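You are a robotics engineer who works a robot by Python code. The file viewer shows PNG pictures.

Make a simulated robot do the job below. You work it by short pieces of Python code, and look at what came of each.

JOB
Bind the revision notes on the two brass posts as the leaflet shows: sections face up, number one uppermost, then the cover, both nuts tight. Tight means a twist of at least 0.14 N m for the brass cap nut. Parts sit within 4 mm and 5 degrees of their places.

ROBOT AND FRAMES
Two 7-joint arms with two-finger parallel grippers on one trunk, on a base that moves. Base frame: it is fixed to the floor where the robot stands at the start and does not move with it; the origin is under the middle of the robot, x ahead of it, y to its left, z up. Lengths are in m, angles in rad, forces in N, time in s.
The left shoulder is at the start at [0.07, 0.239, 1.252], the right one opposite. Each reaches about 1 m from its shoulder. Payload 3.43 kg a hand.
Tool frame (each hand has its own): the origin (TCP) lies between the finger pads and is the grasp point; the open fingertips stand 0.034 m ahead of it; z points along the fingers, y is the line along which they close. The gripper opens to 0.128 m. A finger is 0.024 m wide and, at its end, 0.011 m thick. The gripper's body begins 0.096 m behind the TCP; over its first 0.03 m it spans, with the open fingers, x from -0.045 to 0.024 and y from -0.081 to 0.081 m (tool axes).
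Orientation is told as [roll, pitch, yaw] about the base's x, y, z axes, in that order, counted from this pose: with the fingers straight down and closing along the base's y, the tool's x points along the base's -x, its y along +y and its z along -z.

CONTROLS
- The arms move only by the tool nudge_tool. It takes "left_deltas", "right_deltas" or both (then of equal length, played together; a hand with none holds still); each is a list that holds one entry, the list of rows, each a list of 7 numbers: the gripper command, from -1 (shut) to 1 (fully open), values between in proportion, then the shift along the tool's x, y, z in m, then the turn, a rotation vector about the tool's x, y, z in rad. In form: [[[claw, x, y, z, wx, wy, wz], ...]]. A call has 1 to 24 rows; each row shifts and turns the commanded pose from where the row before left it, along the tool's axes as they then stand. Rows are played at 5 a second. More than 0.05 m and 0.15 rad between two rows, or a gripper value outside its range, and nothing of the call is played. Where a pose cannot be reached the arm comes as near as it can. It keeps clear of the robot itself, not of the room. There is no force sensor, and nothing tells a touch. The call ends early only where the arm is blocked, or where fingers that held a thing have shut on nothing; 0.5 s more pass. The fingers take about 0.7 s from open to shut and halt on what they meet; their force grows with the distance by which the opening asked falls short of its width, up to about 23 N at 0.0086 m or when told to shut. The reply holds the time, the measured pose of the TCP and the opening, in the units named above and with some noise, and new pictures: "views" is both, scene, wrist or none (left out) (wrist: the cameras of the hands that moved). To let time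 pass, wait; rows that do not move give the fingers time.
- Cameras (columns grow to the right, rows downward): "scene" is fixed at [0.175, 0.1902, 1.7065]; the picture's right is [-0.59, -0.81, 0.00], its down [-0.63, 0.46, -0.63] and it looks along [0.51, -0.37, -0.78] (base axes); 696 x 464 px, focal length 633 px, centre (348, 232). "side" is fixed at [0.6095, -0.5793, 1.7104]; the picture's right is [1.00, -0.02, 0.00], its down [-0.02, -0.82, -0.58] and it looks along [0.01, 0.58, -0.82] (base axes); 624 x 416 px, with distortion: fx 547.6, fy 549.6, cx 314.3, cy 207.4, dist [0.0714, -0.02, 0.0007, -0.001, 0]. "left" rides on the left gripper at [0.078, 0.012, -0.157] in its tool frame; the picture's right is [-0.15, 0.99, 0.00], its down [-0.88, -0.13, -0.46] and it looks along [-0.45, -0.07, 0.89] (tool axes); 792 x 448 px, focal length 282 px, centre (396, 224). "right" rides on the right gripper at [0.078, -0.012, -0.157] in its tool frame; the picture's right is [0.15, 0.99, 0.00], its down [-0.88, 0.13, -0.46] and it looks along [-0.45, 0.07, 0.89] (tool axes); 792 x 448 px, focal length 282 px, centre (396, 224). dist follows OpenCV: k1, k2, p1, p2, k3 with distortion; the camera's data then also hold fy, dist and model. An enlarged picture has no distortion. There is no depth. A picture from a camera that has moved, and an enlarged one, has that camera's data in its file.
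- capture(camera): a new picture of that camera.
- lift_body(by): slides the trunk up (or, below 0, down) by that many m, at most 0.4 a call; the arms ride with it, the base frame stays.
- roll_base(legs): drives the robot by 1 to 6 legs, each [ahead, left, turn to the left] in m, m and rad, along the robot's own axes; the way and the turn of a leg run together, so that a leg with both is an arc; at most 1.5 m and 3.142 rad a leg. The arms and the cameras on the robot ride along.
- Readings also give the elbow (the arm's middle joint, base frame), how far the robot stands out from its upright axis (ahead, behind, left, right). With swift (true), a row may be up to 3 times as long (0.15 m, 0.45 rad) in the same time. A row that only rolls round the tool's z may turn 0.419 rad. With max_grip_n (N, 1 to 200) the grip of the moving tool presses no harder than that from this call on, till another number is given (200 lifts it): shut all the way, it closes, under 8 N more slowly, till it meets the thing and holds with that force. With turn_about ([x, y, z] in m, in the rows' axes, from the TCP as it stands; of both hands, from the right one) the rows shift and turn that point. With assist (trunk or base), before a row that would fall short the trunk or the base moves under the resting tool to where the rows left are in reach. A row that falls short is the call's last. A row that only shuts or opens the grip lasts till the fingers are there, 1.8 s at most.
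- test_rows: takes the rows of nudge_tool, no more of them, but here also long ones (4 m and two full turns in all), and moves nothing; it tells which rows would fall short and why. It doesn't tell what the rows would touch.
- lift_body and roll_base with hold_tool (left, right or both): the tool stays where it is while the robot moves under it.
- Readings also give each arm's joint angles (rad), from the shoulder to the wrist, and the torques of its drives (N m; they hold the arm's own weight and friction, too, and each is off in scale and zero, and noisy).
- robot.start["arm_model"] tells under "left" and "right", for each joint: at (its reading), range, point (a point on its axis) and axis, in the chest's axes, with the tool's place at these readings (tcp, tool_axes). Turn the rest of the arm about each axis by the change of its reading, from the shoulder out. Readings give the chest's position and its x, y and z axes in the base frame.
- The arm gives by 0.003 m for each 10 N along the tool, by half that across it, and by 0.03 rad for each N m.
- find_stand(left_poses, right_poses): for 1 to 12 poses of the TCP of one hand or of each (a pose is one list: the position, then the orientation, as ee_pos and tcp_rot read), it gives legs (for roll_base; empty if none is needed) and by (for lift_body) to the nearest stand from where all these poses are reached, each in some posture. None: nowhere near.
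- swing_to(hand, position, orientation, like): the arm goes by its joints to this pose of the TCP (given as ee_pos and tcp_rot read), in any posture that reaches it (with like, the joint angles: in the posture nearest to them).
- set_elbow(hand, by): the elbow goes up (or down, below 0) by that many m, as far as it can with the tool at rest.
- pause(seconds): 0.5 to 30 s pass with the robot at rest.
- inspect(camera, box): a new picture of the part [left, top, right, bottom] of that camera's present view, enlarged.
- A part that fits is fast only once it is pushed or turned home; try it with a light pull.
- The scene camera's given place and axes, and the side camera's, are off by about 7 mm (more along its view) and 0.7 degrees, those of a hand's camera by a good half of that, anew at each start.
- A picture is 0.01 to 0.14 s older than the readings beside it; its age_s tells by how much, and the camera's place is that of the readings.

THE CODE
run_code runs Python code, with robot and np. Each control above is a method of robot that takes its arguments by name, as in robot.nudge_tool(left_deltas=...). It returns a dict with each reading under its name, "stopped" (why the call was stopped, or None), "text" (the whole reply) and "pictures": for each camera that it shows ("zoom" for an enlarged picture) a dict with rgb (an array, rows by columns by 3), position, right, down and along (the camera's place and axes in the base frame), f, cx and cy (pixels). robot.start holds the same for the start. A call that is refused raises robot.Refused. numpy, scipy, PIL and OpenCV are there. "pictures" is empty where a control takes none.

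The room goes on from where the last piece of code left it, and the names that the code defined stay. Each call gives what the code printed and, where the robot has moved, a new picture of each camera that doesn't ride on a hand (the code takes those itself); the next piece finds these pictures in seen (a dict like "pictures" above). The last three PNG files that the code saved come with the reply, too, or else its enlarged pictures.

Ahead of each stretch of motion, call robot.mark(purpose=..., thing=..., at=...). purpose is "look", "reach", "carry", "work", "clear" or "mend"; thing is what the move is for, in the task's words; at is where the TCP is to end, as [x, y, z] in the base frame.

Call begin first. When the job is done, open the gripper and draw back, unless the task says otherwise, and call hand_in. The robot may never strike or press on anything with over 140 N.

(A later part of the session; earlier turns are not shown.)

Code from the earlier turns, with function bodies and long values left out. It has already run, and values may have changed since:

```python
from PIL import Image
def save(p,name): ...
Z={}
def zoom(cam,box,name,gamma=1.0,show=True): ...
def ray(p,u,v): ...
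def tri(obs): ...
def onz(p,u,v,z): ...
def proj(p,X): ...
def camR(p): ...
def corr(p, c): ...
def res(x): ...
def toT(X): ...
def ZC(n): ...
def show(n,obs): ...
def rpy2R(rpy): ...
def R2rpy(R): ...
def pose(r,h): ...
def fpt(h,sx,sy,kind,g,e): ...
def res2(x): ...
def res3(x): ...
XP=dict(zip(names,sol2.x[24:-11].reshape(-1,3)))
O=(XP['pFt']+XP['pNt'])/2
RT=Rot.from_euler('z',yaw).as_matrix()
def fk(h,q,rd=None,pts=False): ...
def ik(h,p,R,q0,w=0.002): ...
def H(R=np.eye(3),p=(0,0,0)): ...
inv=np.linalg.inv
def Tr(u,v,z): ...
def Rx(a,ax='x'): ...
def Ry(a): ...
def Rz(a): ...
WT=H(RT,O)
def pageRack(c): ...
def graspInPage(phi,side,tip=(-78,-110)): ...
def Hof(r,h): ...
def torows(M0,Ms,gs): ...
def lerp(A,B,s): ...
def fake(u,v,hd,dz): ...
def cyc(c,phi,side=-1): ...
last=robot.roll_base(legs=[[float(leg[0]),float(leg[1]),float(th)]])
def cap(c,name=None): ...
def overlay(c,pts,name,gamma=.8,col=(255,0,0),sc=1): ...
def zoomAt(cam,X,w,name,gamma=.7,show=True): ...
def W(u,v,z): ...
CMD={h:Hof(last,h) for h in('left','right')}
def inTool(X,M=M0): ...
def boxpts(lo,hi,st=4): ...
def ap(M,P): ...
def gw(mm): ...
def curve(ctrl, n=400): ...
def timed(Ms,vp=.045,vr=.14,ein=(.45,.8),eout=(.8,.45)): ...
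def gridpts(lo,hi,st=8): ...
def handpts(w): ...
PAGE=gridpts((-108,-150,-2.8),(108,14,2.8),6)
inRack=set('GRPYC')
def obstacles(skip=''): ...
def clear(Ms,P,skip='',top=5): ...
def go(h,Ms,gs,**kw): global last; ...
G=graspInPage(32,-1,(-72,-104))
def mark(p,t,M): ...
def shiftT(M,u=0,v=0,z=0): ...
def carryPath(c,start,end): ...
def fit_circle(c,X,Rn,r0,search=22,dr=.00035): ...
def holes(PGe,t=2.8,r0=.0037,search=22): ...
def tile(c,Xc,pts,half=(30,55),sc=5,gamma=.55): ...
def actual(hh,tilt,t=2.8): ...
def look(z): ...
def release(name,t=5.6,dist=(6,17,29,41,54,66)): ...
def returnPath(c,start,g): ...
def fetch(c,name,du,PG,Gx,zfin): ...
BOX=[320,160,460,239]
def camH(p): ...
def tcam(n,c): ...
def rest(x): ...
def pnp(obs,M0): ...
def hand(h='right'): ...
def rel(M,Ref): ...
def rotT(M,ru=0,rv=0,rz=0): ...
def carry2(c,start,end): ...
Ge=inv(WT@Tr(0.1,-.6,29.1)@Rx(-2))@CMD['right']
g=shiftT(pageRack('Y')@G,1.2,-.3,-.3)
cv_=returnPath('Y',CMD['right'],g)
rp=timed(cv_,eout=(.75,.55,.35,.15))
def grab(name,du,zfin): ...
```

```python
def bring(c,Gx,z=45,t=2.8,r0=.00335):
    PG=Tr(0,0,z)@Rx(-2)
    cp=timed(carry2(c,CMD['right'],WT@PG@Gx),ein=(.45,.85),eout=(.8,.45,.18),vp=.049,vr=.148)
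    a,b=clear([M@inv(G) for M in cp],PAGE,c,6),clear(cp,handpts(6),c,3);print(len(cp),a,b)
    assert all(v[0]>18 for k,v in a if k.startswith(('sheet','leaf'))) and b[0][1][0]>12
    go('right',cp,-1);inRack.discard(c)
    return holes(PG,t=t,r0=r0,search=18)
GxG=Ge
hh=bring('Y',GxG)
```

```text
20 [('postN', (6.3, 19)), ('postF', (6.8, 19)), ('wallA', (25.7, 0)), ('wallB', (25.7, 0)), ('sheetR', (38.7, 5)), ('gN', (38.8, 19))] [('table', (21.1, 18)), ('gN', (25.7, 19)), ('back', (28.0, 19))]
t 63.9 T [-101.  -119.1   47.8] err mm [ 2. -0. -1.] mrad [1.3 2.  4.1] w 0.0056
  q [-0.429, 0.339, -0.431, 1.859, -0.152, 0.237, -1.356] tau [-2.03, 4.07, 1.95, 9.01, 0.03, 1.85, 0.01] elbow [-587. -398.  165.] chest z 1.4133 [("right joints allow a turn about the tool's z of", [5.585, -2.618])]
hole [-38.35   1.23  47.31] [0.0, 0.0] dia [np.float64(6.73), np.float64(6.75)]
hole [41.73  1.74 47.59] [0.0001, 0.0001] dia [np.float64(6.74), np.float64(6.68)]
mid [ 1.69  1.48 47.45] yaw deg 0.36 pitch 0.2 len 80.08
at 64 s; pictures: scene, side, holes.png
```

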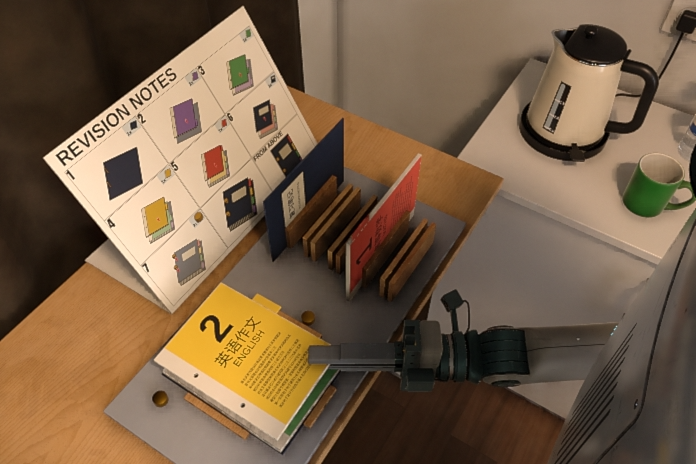

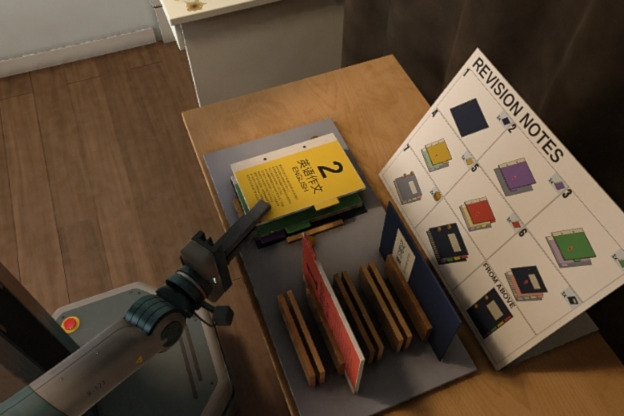

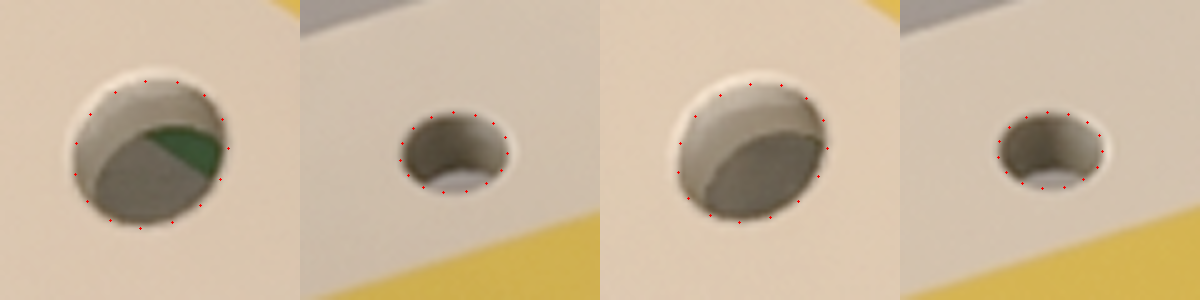

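```python
def partial(hh,tilt,t=2.8,k=.5):
    d=hh[1]-hh[0];m=hh.mean(0)
    return Tr(*m)@Rz(k*np.degrees(np.arctan2(d[1],d[0])))@Rx(-tilt)@Tr(0,0,-t)
Ge=inv(WT@partial(hh,2))@CMD['right']
go('right',[WT@Tr(-.3,0,z)@Rx(-2)@Ge for z in(41.5,37,33)],-1)
hh=holes(Tr(0,0,33)@Rx(-2),r0=.00335,search=8)
```

```text
t 64.9 T [-104.6 -120.6   37.7] err mm [ 0.8 -0.5  0.5] mrad [-2.9 -6.5 -1.6] w 0.0056
  q [-0.436, 0.319, -0.421, 1.822, -0.161, 0.276, -1.37] tau [-2.11, 3.64, 1.53, 9.04, -0.01, 1.88, 0.02] elbow [-588. -388.  162.] chest z 1.4133 [("right joints allow a turn about the tool's z of", [5.585, -2.443])]
hole [-40.79  -0.39  35.68] [0.0, 0.0] dia [np.float64(6.79), np.float64(6.81)]
hole [39.27 -0.6  36.48] [0.0, 0.0] dia [np.float64(6.76), np.float64(6.76)]
mid [-0.76 -0.5  36.08] yaw deg -0.15 pitch 0.57 len 80.06
at 65 s; pictures: scene, side, holes.png
```

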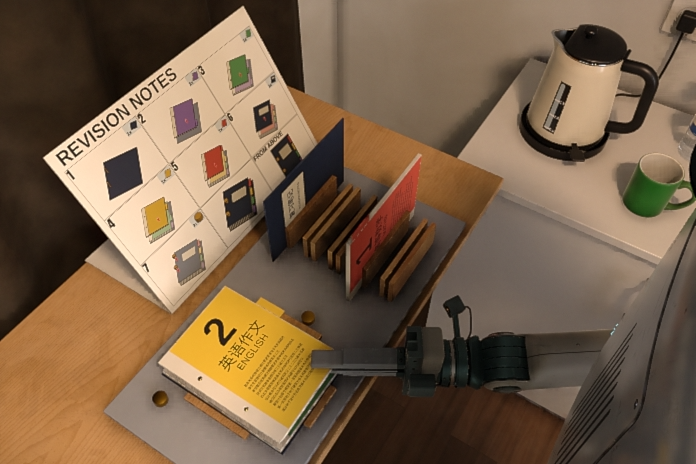

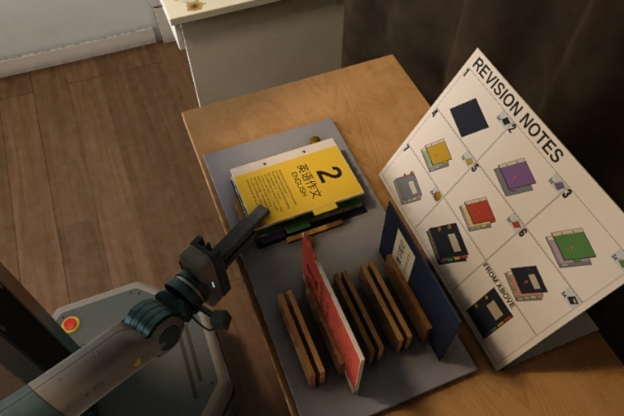

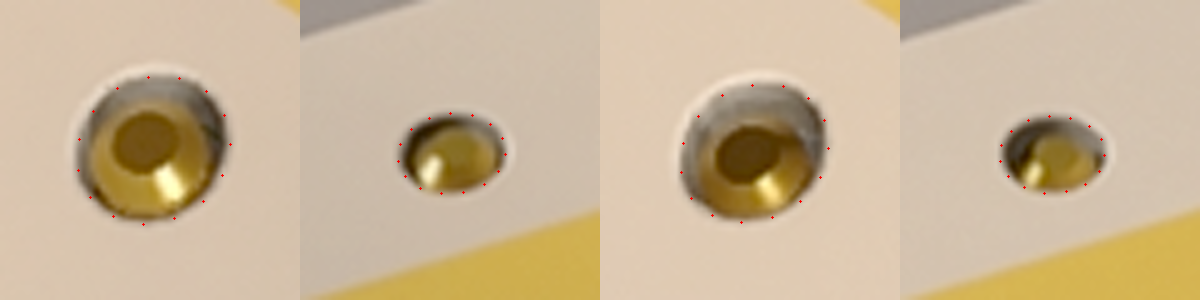

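```python
M=CMD['right']
go('right',[shiftT(M,.8,.7,z) for z in(-.5,-2.3,-5)],-1)
hh=holes(Tr(0,0,28.5)@Rx(-2),r0=.00335,search=8)
```

```text
t 65.9 T [-103.7 -119.3   32.6] err mm [0.9 0.1 0.4] mrad [-1.8 -8.2 -3.5] w 0.0056
  q [-0.433, 0.311, -0.421, 1.801, -0.162, 0.291, -1.372] tau [-1.89, 3.7, 0.97, 8.86, -0.05, 1.47, 0.04] elbow [-585. -386.  164.] chest z 1.4133 [("right joints allow a turn about the tool's z of", [5.585, -2.443])]
hole [-39.96   0.47  31.11] [0.0001, 0.0001] dia [np.float64(7.21), np.float64(6.34)]
hole [39.92  0.25 32.18] [0.0001, 0.0001] dia [np.float64(7.12), np.float64(7.25)]
mid [-0.02  0.36 31.65] yaw deg -0.15 pitch 0.77 len 79.89
at 66 s; pictures: scene, side, holes.png
```

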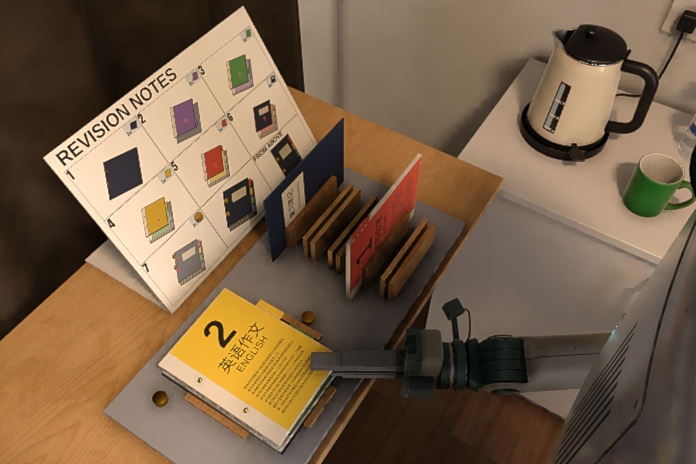

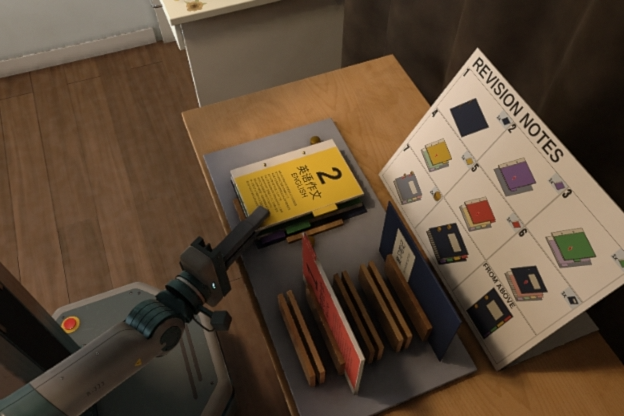

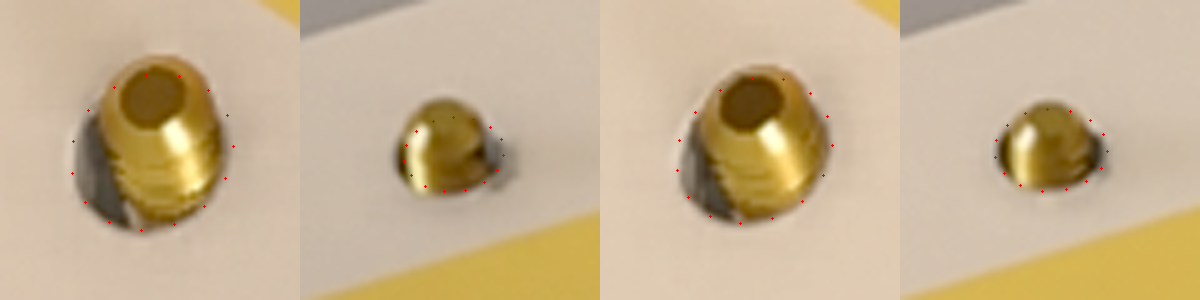

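```python
Ge=inv(WT@Tr(-.1,.3,28.9)@Ry(-.3)@Rx(-2))@CMD['right']
go('right',[WT@Tr(0,0,z)@Rx(-t)@Ge for z,t in[(26.5,3.1),(23,4.7),(20.6,5.9)]],-1)
look(23.4)
if abs(last['right_joint torques'][5]-1.7)<.55 and last['right_width']<.0059:
    release('section 2')
_=zoomAt('right',W(-60,-100,14),220,'rA',.6)
_=zoomAt('side',W(0,-65,12),170,'dB')
```

```text
t 67.0 T [-103.6 -119.1   32.9] err mm [0.8 0.  0.4] mrad [-2.5 -3.4 -4.9] w 0.0056
  q [-0.438, 0.319, -0.422, 1.836, -0.19, 0.222, -1.395] tau [-1.76, 2.8, 1.3, 8.95, -0.01, 1.7, 0.03] elbow [-589. -391.  166.] chest z 1.4133 [("right joints allow a turn about the tool's z of", [5.585, -2.443])]
t 68.9 T [-160.3 -152.9   35.2] err mm [0.2 1.  0.5] mrad [-0.8 -2.3 -2.9] w 0.0127
  q [-0.579, 0.367, -0.361, 1.885, -0.19, 0.314, -1.396] tau [-6.55, 4.41, 1.93, 7.81, -0.04, 1.41, 0.03] elbow [-638. -412.  193.] chest z 1.4125 [("right joints allow a turn about the tool's z of", [5.585, -2.443])]
at 69 s; pictures: scene, side, holes.png, rA.png, dB.png
```

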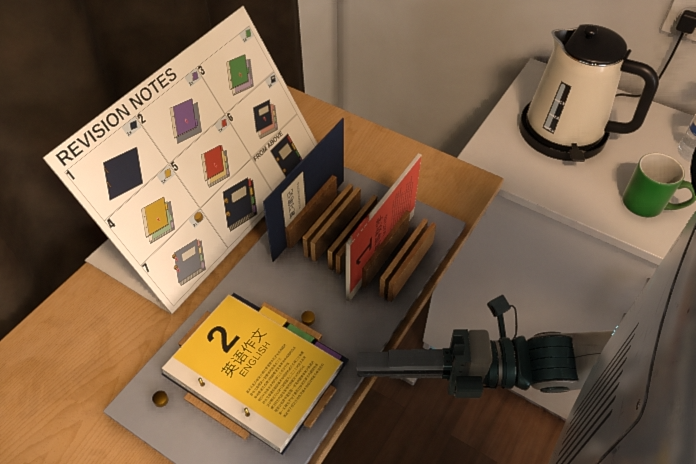

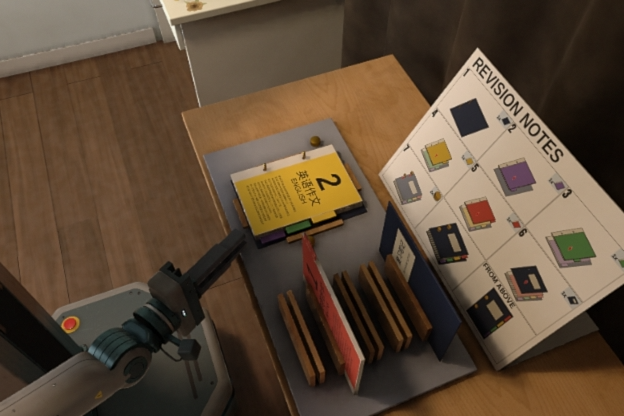

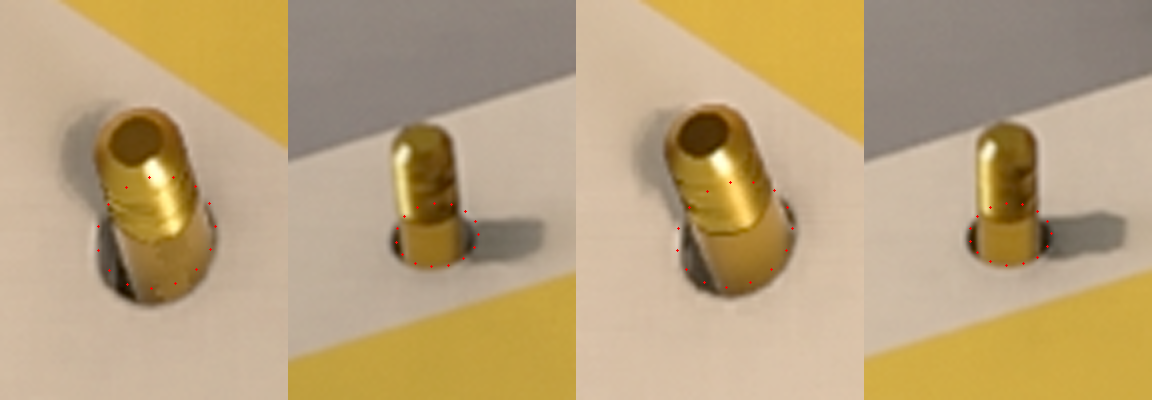

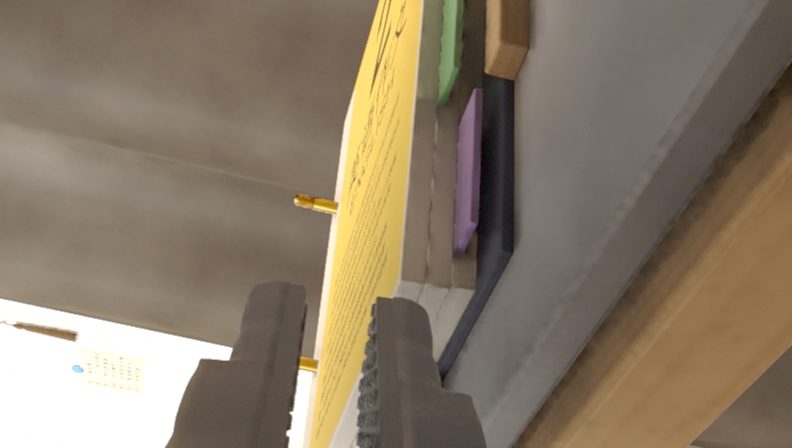

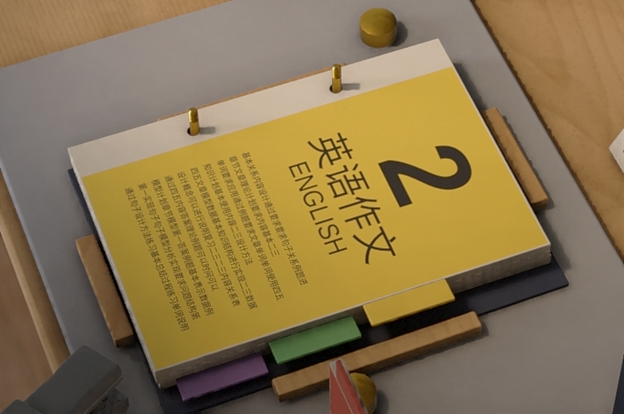

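```python
GxY=Ge
a=zoomAt('scene',W(-52,-340,100),200,'sB',show=False);overlay(a,[XP[k] for k in XP if k[0] in 'RC'],'sB',sc=1.3)
g=shiftT(pageRack('R')@G,0.2,-.3,-.8);s0=CMD['right']
def at(u,v,z,s): return H(lerp(s0,g,s)[:3,:3],W(u,v,z))
cv_=curve([s0,at(-172,-185,80,.05),at(-160,-350,190,.55),at(-78,-500,210,.97),g@Tr(0,0,-100),g@Tr(0,0,-45),g]);rp=timed(cv_,eout=(.75,.55,.35,.15))
cl=clear(cv_[20::6],handpts(25),top=6);print(len(rp),cl)
t=robot.test_rows(right_deltas=[torows(CMD['right'],rp[:24],[0]*30)])['text'];print(t)
assert 'every row' in t and dict(cl)['sheetR'][0]>7
mark('reach','section 1',g)
go('right',rp,[gw(x) for x in np.interp(np.arange(len(rp)),[2,5],[13,25])])
zoom('right',BOX,'rA',.8);rel(hand(),CMD['right'])
```

```text
20 [('kettle', (9.1, 24)), ('sheetR', (9.3, 58)), ('mat', (34.7, 0)), ('table', (38.6, 0)), ('back', (43.3, 0)), ('wallR', (54.7, 63))]
every row is in reach
t 74.0 T [ -53.5 -442.8  130.9] err mm [-1.4 -0.2  1. ] mrad [-2.3  0.  -0.7] w 0.0247
  q [0.136, 1.096, -0.368, 1.497, -1.0, 1.368, -1.716] tau [8.79, 22.01, 8.54, 3.61, 0.82, 0.35, 0.08] elbow [-383. -645.  346.] chest z 1.413 [("right joints allow a turn about the tool's z of", [4.887, -1.396])]
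[ -53.6 -444.8  129. ] d [-1.5 -2.3 -0.9] [-0.9  3.2  2.7]
at 74 s; pictures: scene, side, sB.png, rA.png
```

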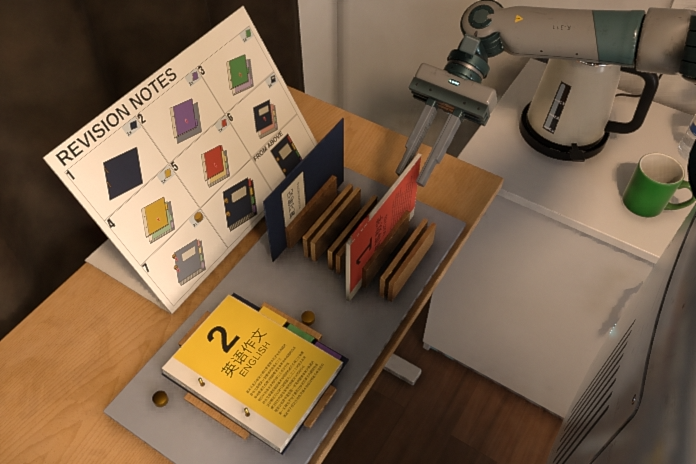

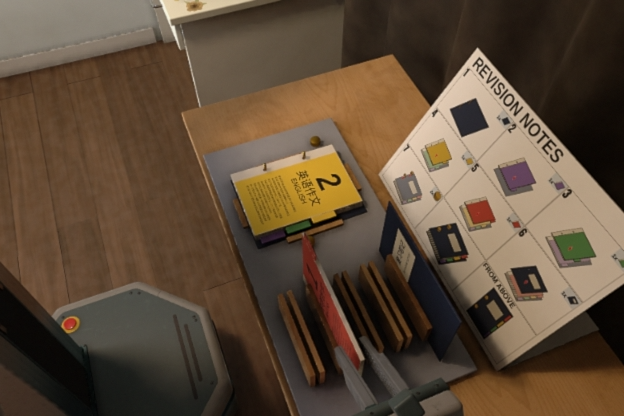

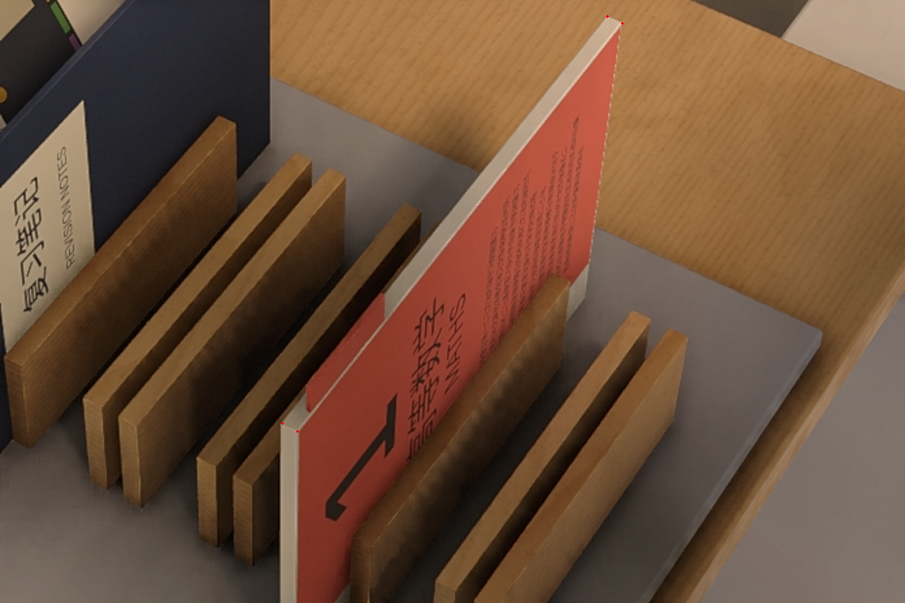

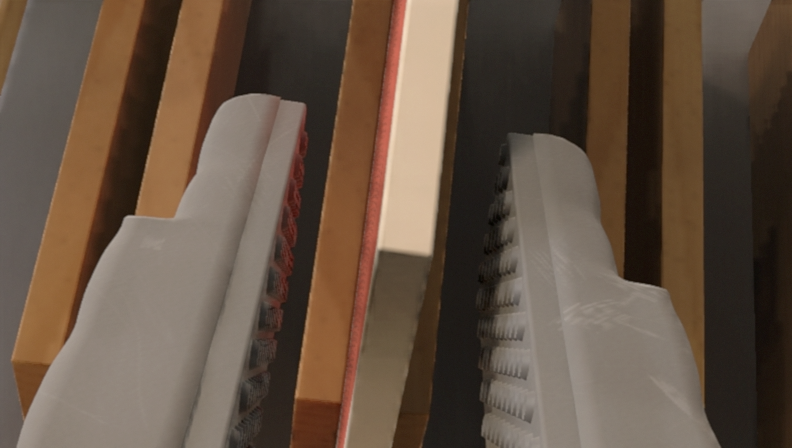

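```python
grab('section 1',0.9,26)
```

```text
t 75.4 T [ -52.4 -441.6  131.6] err mm [-1.2  1.   1.7] mrad [-3.3 -0.   2.3] w 0.0058
  q [0.143, 1.094, -0.372, 1.497, -1.004, 1.37, -1.712] tau [9.23, 22.65, 8.58, 3.43, 0.62, 0.19, 0.1] elbow [-380. -642.  349.] chest z 1.413 [("right joints allow a turn about the tool's z of", [4.887, -1.396])]
t 77.2 T [ -51.  -442.   188.8] err mm [0.5 0.5 0.9] mrad [-3.3 -1.6  0.7] w 0.0058
  q [0.138, 1.178, -0.326, 1.604, -0.948, 1.361, -1.625] tau [8.57, 24.13, 10.23, 3.59, 1.49, 0.29, 0.06] elbow [-388. -662.  381.] chest z 1.413 [("right joints allow a turn about the tool's z of", [4.887, -1.571])]
at 77 s; pictures: scene, side, grip.png
```

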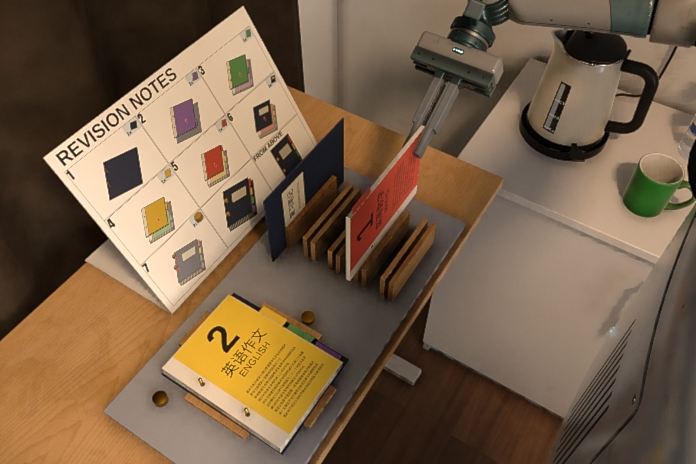

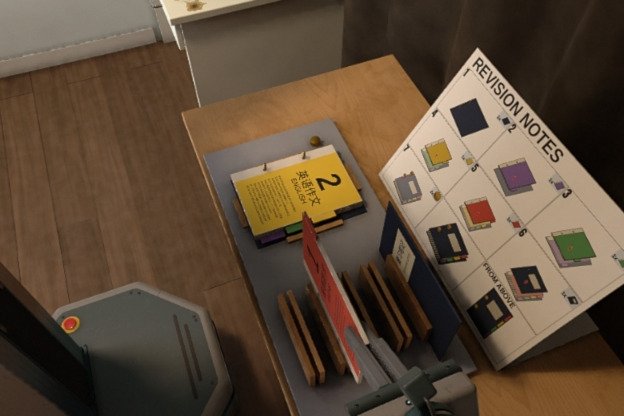

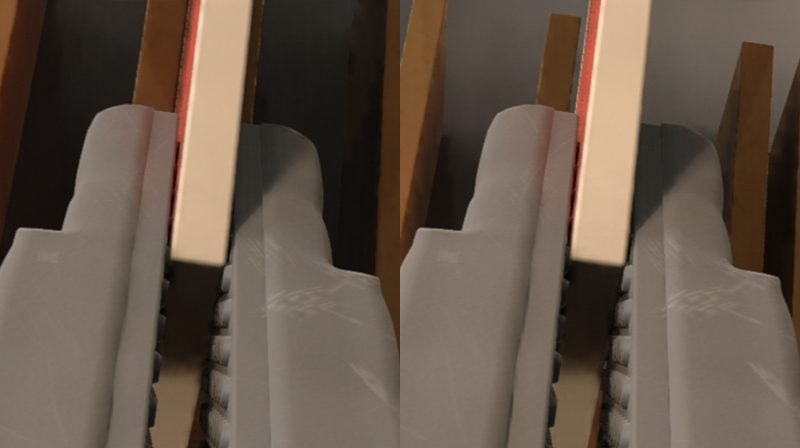

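```python
def bring(c,Gx,z=45,t=2.8,r0=.00335,tilt=2):
    PG=Tr(0,0,z)@Rx(-tilt)
    cp=timed(carry2(c,CMD['right'],WT@PG@Gx),ein=(.45,.85),eout=(.8,.45,.18),vp=.049,vr=.148)
    a,b=clear([M@inv(G) for M in cp],PAGE,c,6),clear(cp,handpts(6),c,3);print(len(cp),a,b)
    assert all(v[0]>18 for k,v in a if k.startswith(('sheet','leaf'))) and b[0][1][0]>12
    go('right',cp,-1);inRack.discard(c)
    return holes(PG,t=t,r0=r0,search=18)
hh=bring('R',GxY,z=44,tilt=4)
```

```text
20 [('postN', (4.7, 19)), ('postF', (4.8, 19)), ('wallB', (25.0, 0)), ('wallA', (25.1, 0)), ('gN', (38.9, 19)), ('back', (39.7, 19))] [('table', (23.6, 19)), ('gN', (29.0, 19)), ('mat', (31.2, 18))]
t 82.2 T [-103.5 -119.3   51.3] err mm [ 1.   0.2 -0.7] mrad [-1.4  0.4 -1.8] w 0.0058
  q [-0.469, 0.288, -0.367, 1.895, -0.511, 0.216, -1.061] tau [-2.28, 3.84, 2.1, 8.94, 0.1, 1.69, 0.07] elbow [-603. -379.  162.] chest z 1.4115 [("right joints allow a turn about the tool's z of", [5.585, -2.618])]
hole [-42.45   0.21  45.44] [0.0, 0.0] dia [np.float64(6.72), np.float64(6.69)]
hole [37.67  0.   45.55] [0.0001, 0.0001] dia [np.float64(6.73), np.float64(6.72)]
mid [-2.39  0.11 45.5 ] yaw deg -0.15 pitch 0.08 len 80.13
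at 82 s; pictures: scene, side, holes.png
```

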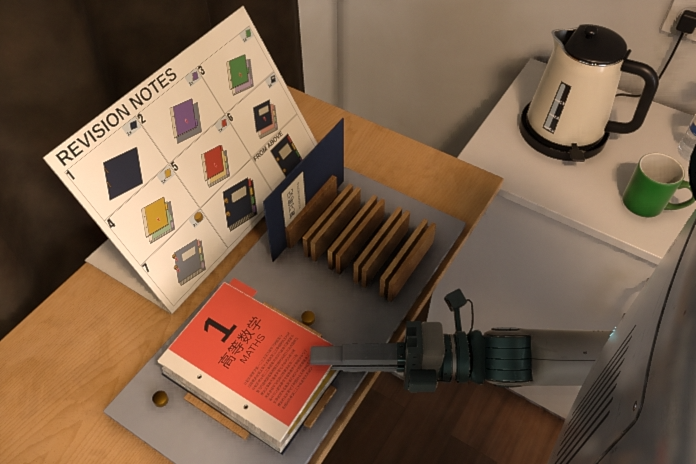

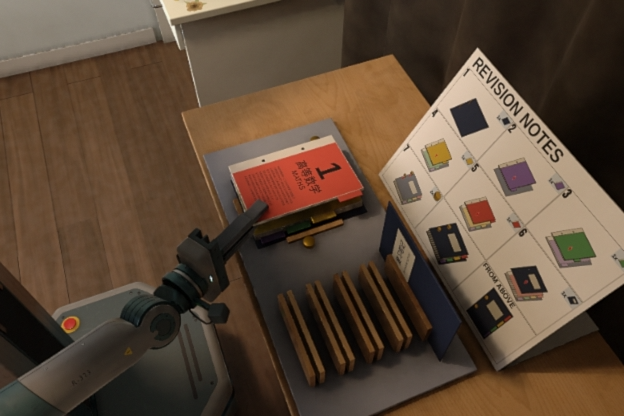

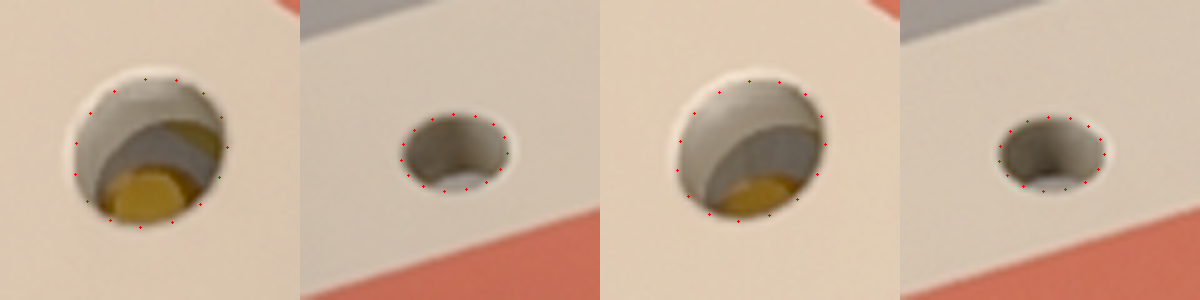

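```python
Ge=inv(WT@partial(hh,4))@CMD['right']
go('right',[WT@Tr(0,0.1,z)@Rx(-4)@Ge for z in(41,37,33)],-1)
hh=holes(Tr(0,0,33)@Rx(-4),r0=.00335,search=8)
```

```text
t 83.2 T [-101.4 -119.6   43.1] err mm [ 0.4 -0.2  0.8] mrad [-0.3 -1.3 -1. ] w 0.0058
  q [-0.457, 0.278, -0.361, 1.859, -0.511, 0.244, -1.063] tau [-1.94, 3.47, 1.38, 9.08, 0.23, 1.49, 0.07] elbow [-596. -375.  161.] chest z 1.4115 [("right joints allow a turn about the tool's z of", [5.585, -2.443])]
hole [-39.66  -0.24  36.22] [0.0, 0.0] dia [np.float64(6.74), np.float64(6.76)]
hole [40.4  -0.28 36.35] [0.0, 0.0] dia [np.float64(6.73), np.float64(6.79)]
mid [ 0.37 -0.26 36.28] yaw deg -0.03 pitch 0.1 len 80.06
at 83 s; pictures: scene, side, holes.png
```

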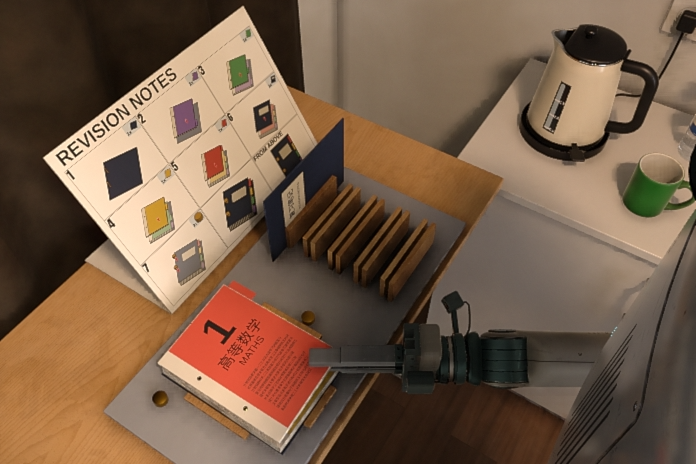

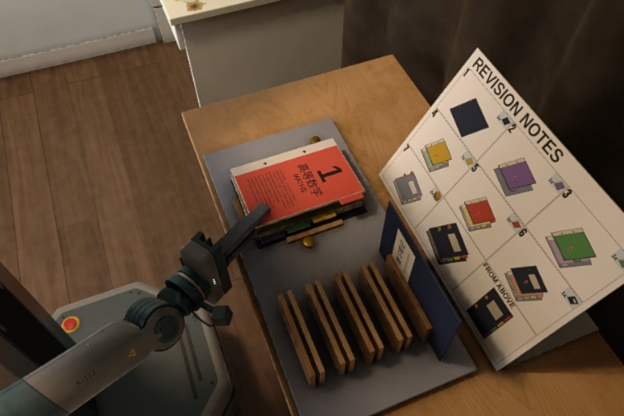

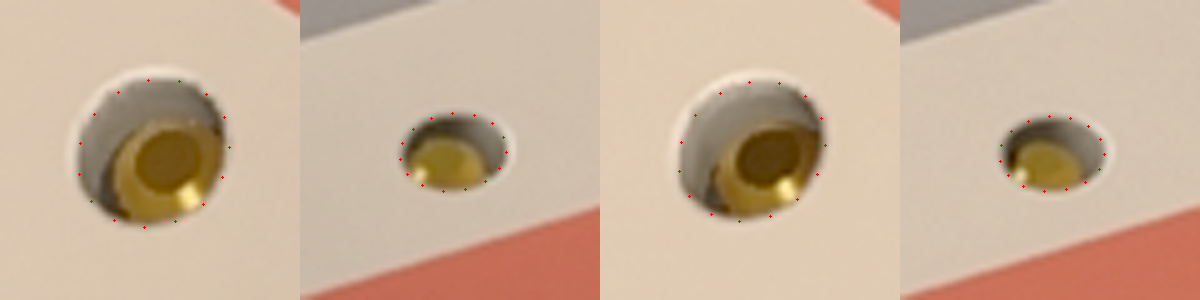

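```python
Ge=inv(WT@partial(hh,4,k=0))@CMD['right']
go('right',[WT@Tr(0,dv,z)@Rx(-t)@Ge for dv,z,t in[(.2,32.7,4),(.2,31,4),(.15,29,4.6),(0,26.5,5.8)]],-1)
look(29.3)
```

```text
t 84.4 T [-102.7 -120.    40.7] err mm [-0.4 -1.4  1.7] mrad [ 10.8 -10.5  -4. ] w 0.0058
  q [-0.461, 0.269, -0.356, 1.857, -0.524, 0.244, -1.08] tau [-4.67, 3.41, 1.51, 6.55, -0.38, 0.64, -0.3] elbow [-599. -372.  162.] chest z 1.4116 [("right joints allow a turn about the tool's z of", [5.585, -2.443])]
at 84 s; pictures: scene, side, holes.png
```

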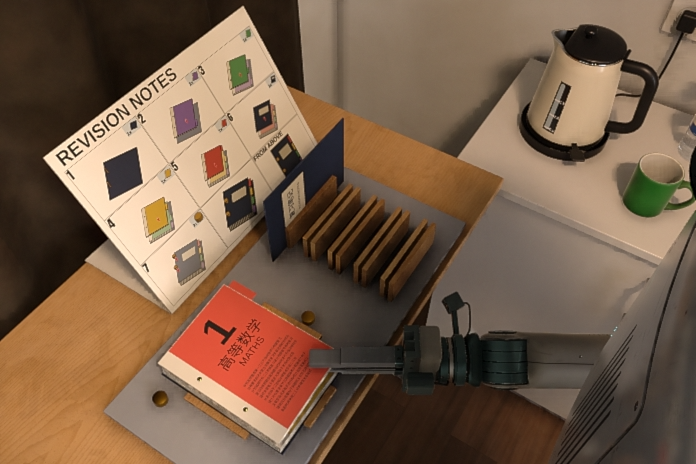

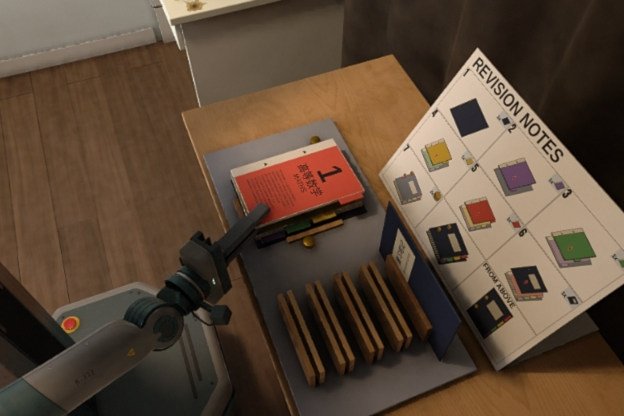

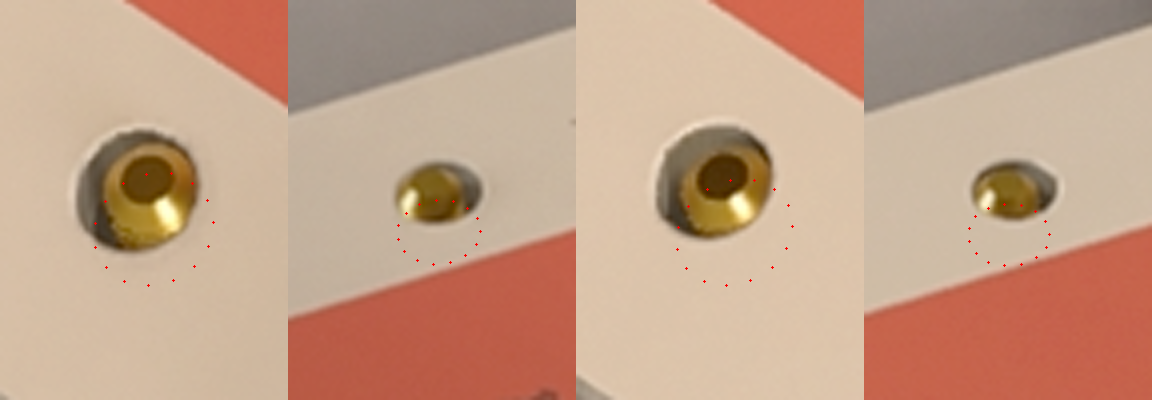

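```python
hh=holes(Tr(0.4,.3,31.5)@Rx(-4),r0=.00335,search=4)
```

```text
hole [-39.73  -0.03  33.97] [0.0, 0.0] dia [np.float64(6.95), np.float64(6.85)]
hole [40.38 -0.26 34.82] [0.0, 0.0] dia [np.float64(6.89), np.float64(6.78)]
mid [ 0.33 -0.14 34.39] yaw deg -0.16 pitch 0.61 len 80.11
at 84 s; pictures: holes.png
```

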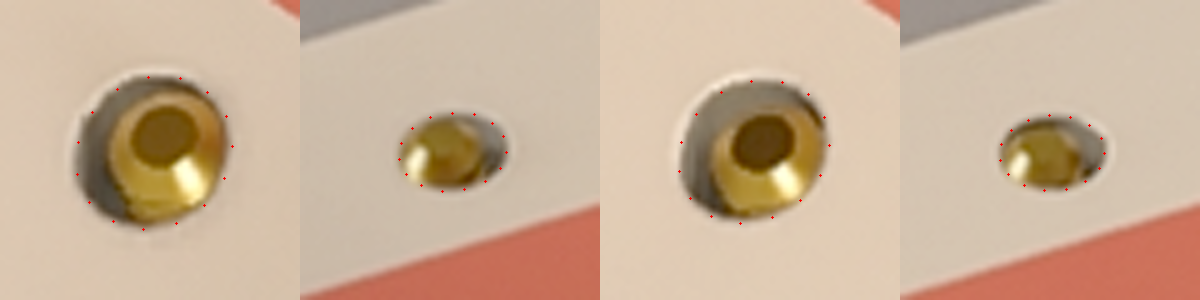

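```python
mark('mend','section 1',WT@Tr(-.6,.9,28)@Rx(-5.3)@Ge)
go('right',[WT@Tr(du,dv,z)@Rx(-t)@Ge for du,dv,z,t in[(-.3,.5,30.3,4.8),(-.65,1.0,30.3,4.8),(-.6,.9,28,5.3)]],-1)
hh=holes(Tr(0,.3,29.5)@Rx(-5),r0=.00335,search=8)
```

```text
t 85.5 T [-102.8 -118.2   41.5] err mm [ 0.  -0.4  2. ] mrad [ 3.6 -7.2 -8.2] w 0.0058
  q [-0.463, 0.267, -0.358, 1.859, -0.524, 0.237, -1.079] tau [-4.57, 3.45, 0.86, 7.22, -0.35, 0.91, -0.28] elbow [-600. -371.  162.] chest z 1.4115 [("right joints allow a turn about the tool's z of", [5.585, -2.443])]
hole [-39.78   0.66  34.07] [0.0, 0.0] dia [np.float64(6.98), np.float64(6.94)]
hole [40.28  0.15 34.52] [0.0, 0.0] dia [np.float64(6.96), np.float64(6.93)]
mid [ 0.25  0.4  34.3 ] yaw deg -0.37 pitch 0.33 len 80.07
at 86 s; pictures: scene, side, holes.png
```

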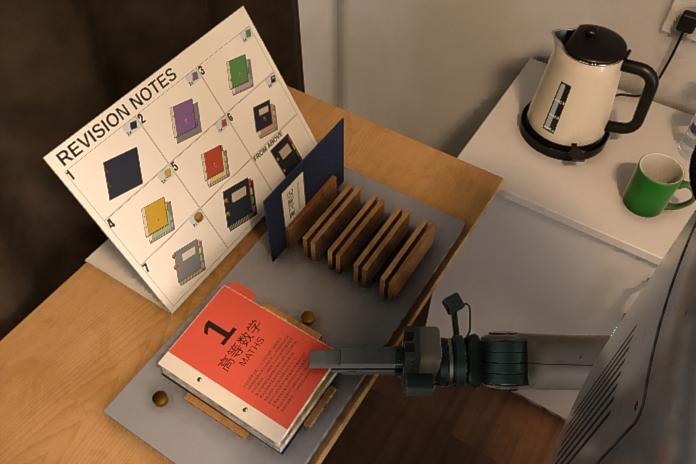

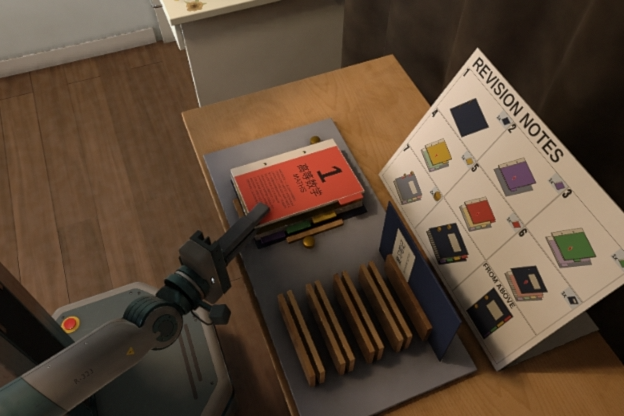

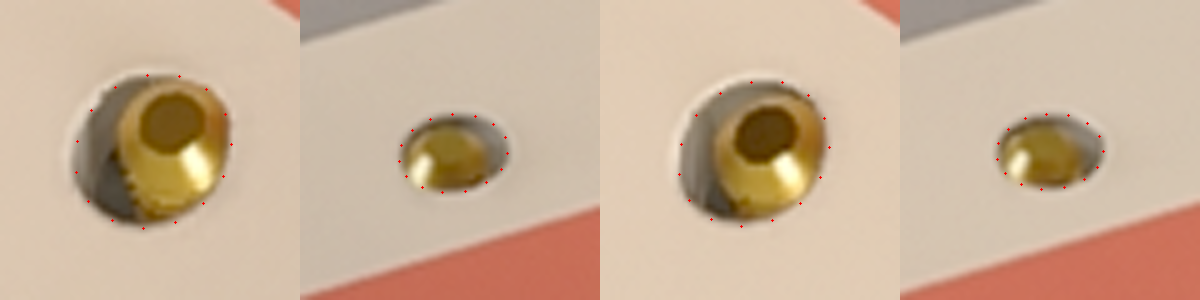

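```python
def posts(c=None):
    c=c or zoomAt('scene',W(0,0,30),116,'sP',show=False);out=[]
    for u in(-40,40):
        q,r,sc=fit_circle(c,W(u,0,35.8),np.eye(3),.00135,6,dr=.00025);P=RT.T@(onz(c,*q,O[2]+.0358)-O)*1000;out.append(P);print('post',P.round(2),round(r*2000,2),round(sc,2))
    return np.array(out)
pp0=posts(ZC('s_posts'));pp=posts()
a=zoomAt('scene',W(0,0,20),150,'sB',show=False);overlay(a,[XP[k] for k in XP if k[0] in 'pcg'],'sB',sc=1.6)
```

```text
post [-39.82   0.04  35.8 ] 2.86 2.54
post [40.3  -0.09 35.8 ] 2.77 4.6
post [-40.27  -0.33  35.8 ] 2.8 6.47
post [39.82 -0.49 35.8 ] 2.78 7.17
at 86 s; pictures: sB.png
```

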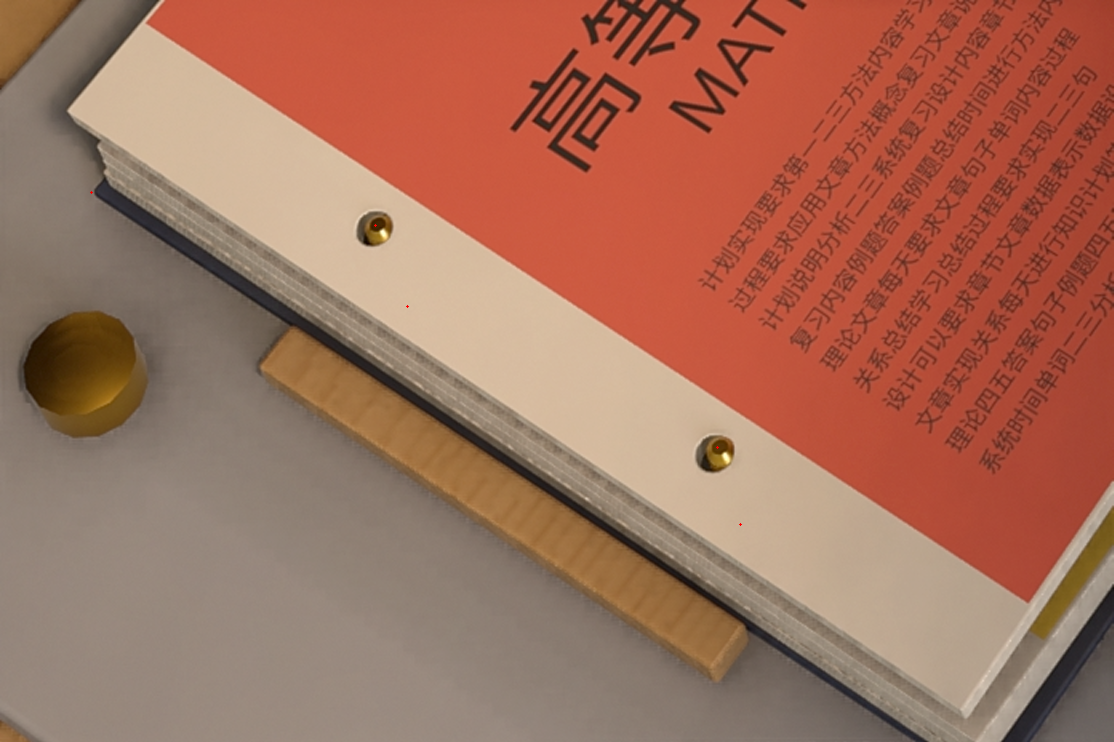

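```python
go('right',[WT@Tr(du,dv,z)@Rx(-t)@Ge for du,dv,z,t in[(-.8,.6,31,4.6),(-.9,.5,32.5,4.2)]],-1)
hh=holes(Tr(0,0,32.5)@Rx(-4),r0=.00335,search=6);pp=posts()
```

```text
t 86.2 T [-103.3 -118.5   41.5] err mm [-0.1 -0.1 -0.2] mrad [-7.8  4.8 -1.7] w 0.0058
  q [-0.461, 0.279, -0.367, 1.866, -0.518, 0.227, -1.066] tau [-2.26, 2.85, 0.15, 9.96, 0.21, 1.75, 0.04] elbow [-598. -375.  164.] chest z 1.4114 [("right joints allow a turn about the tool's z of", [5.585, -2.443])]
hole [-40.54   0.7   33.59] [0.0, 0.0] dia [np.float64(6.95), np.float64(6.82)]
hole [39.52  0.4  33.34] [0.0, 0.0] dia [np.float64(6.99), np.float64(6.89)]
mid [-0.51  0.55 33.46] yaw deg -0.21 pitch -0.18 len 80.06
post [-40.27  -0.31  35.8 ] 2.82 6.31
post [39.85 -0.46 35.8 ] 2.81 6.85
at 86 s; pictures: scene, side, holes.png
```

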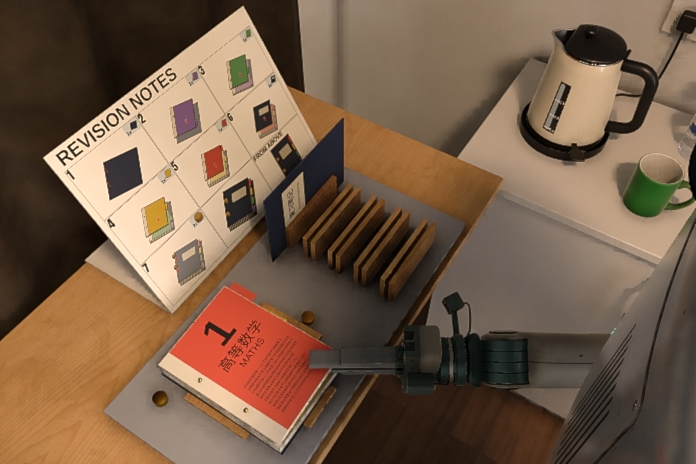

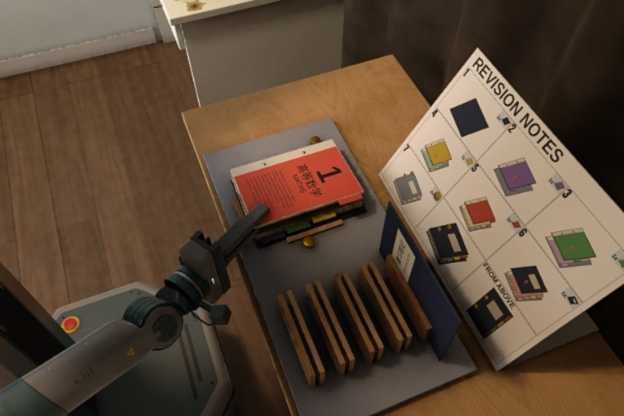

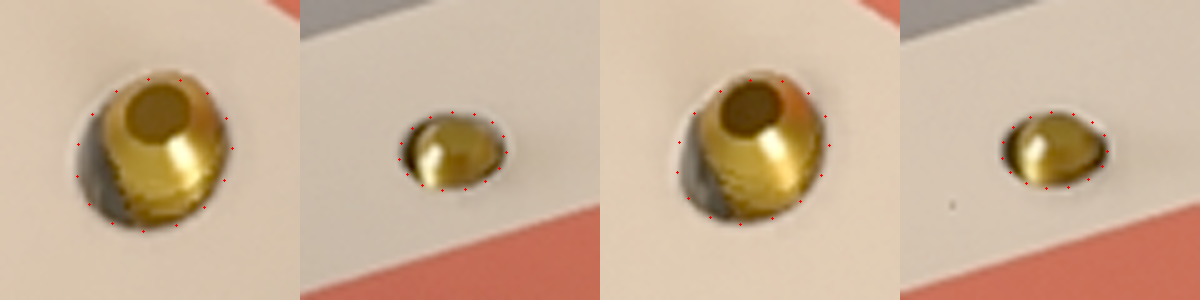

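```python
mark('carry','section 1',WT@Tr(-.9,0,27)@Rx(-5.8)@Ge)
go('right',[WT@Tr(du,dv,z)@Rx(-t)@Ge for du,dv,z,t in[(-.9,.3,31,4.4),(-.9,0,29,5.1),(-.9,-.1,27,5.8)]],-1)
look(29.3)
if abs(last['right_joint torques'][5]-1.7)<.45 and last['right_width']<.006:
    release('section 1')
_=zoomAt('right',W(-60,-100,18),220,'rA',.6)
_=zoomAt('side',W(0,-65,18),170,'dB')
```

```text
t 87.4 T [-101.2 -118.4   39.1] err mm [ 2.   0.4 -0.4] mrad [-3.9 -2.1 -0.3] w 0.0058
  q [-0.459, 0.281, -0.367, 1.864, -0.529, 0.222, -1.075] tau [-2.13, 3.41, 0.8, 9.52, 0.03, 1.52, -0.03] elbow [-594. -378.  163.] chest z 1.4115 [("right joints allow a turn about the tool's z of", [5.585, -2.443])]
t 89.6 T [-160.3 -153.8   41.7] err mm [-1.2 -0.2 -0. ] mrad [-4.9 -0.4 -0.4] w 0.0129
  q [-0.613, 0.307, -0.279, 1.916, -0.517, 0.326, -1.098] tau [-6.71, 3.66, 1.44, 7.83, 0.1, 1.22, -0.08] elbow [-651. -390.  196.] chest z 1.4115 [("right joints allow a turn about the tool's z of", [5.585, -2.443])]
at 90 s; pictures: scene, side, holes.png, rA.png, dB.png
```

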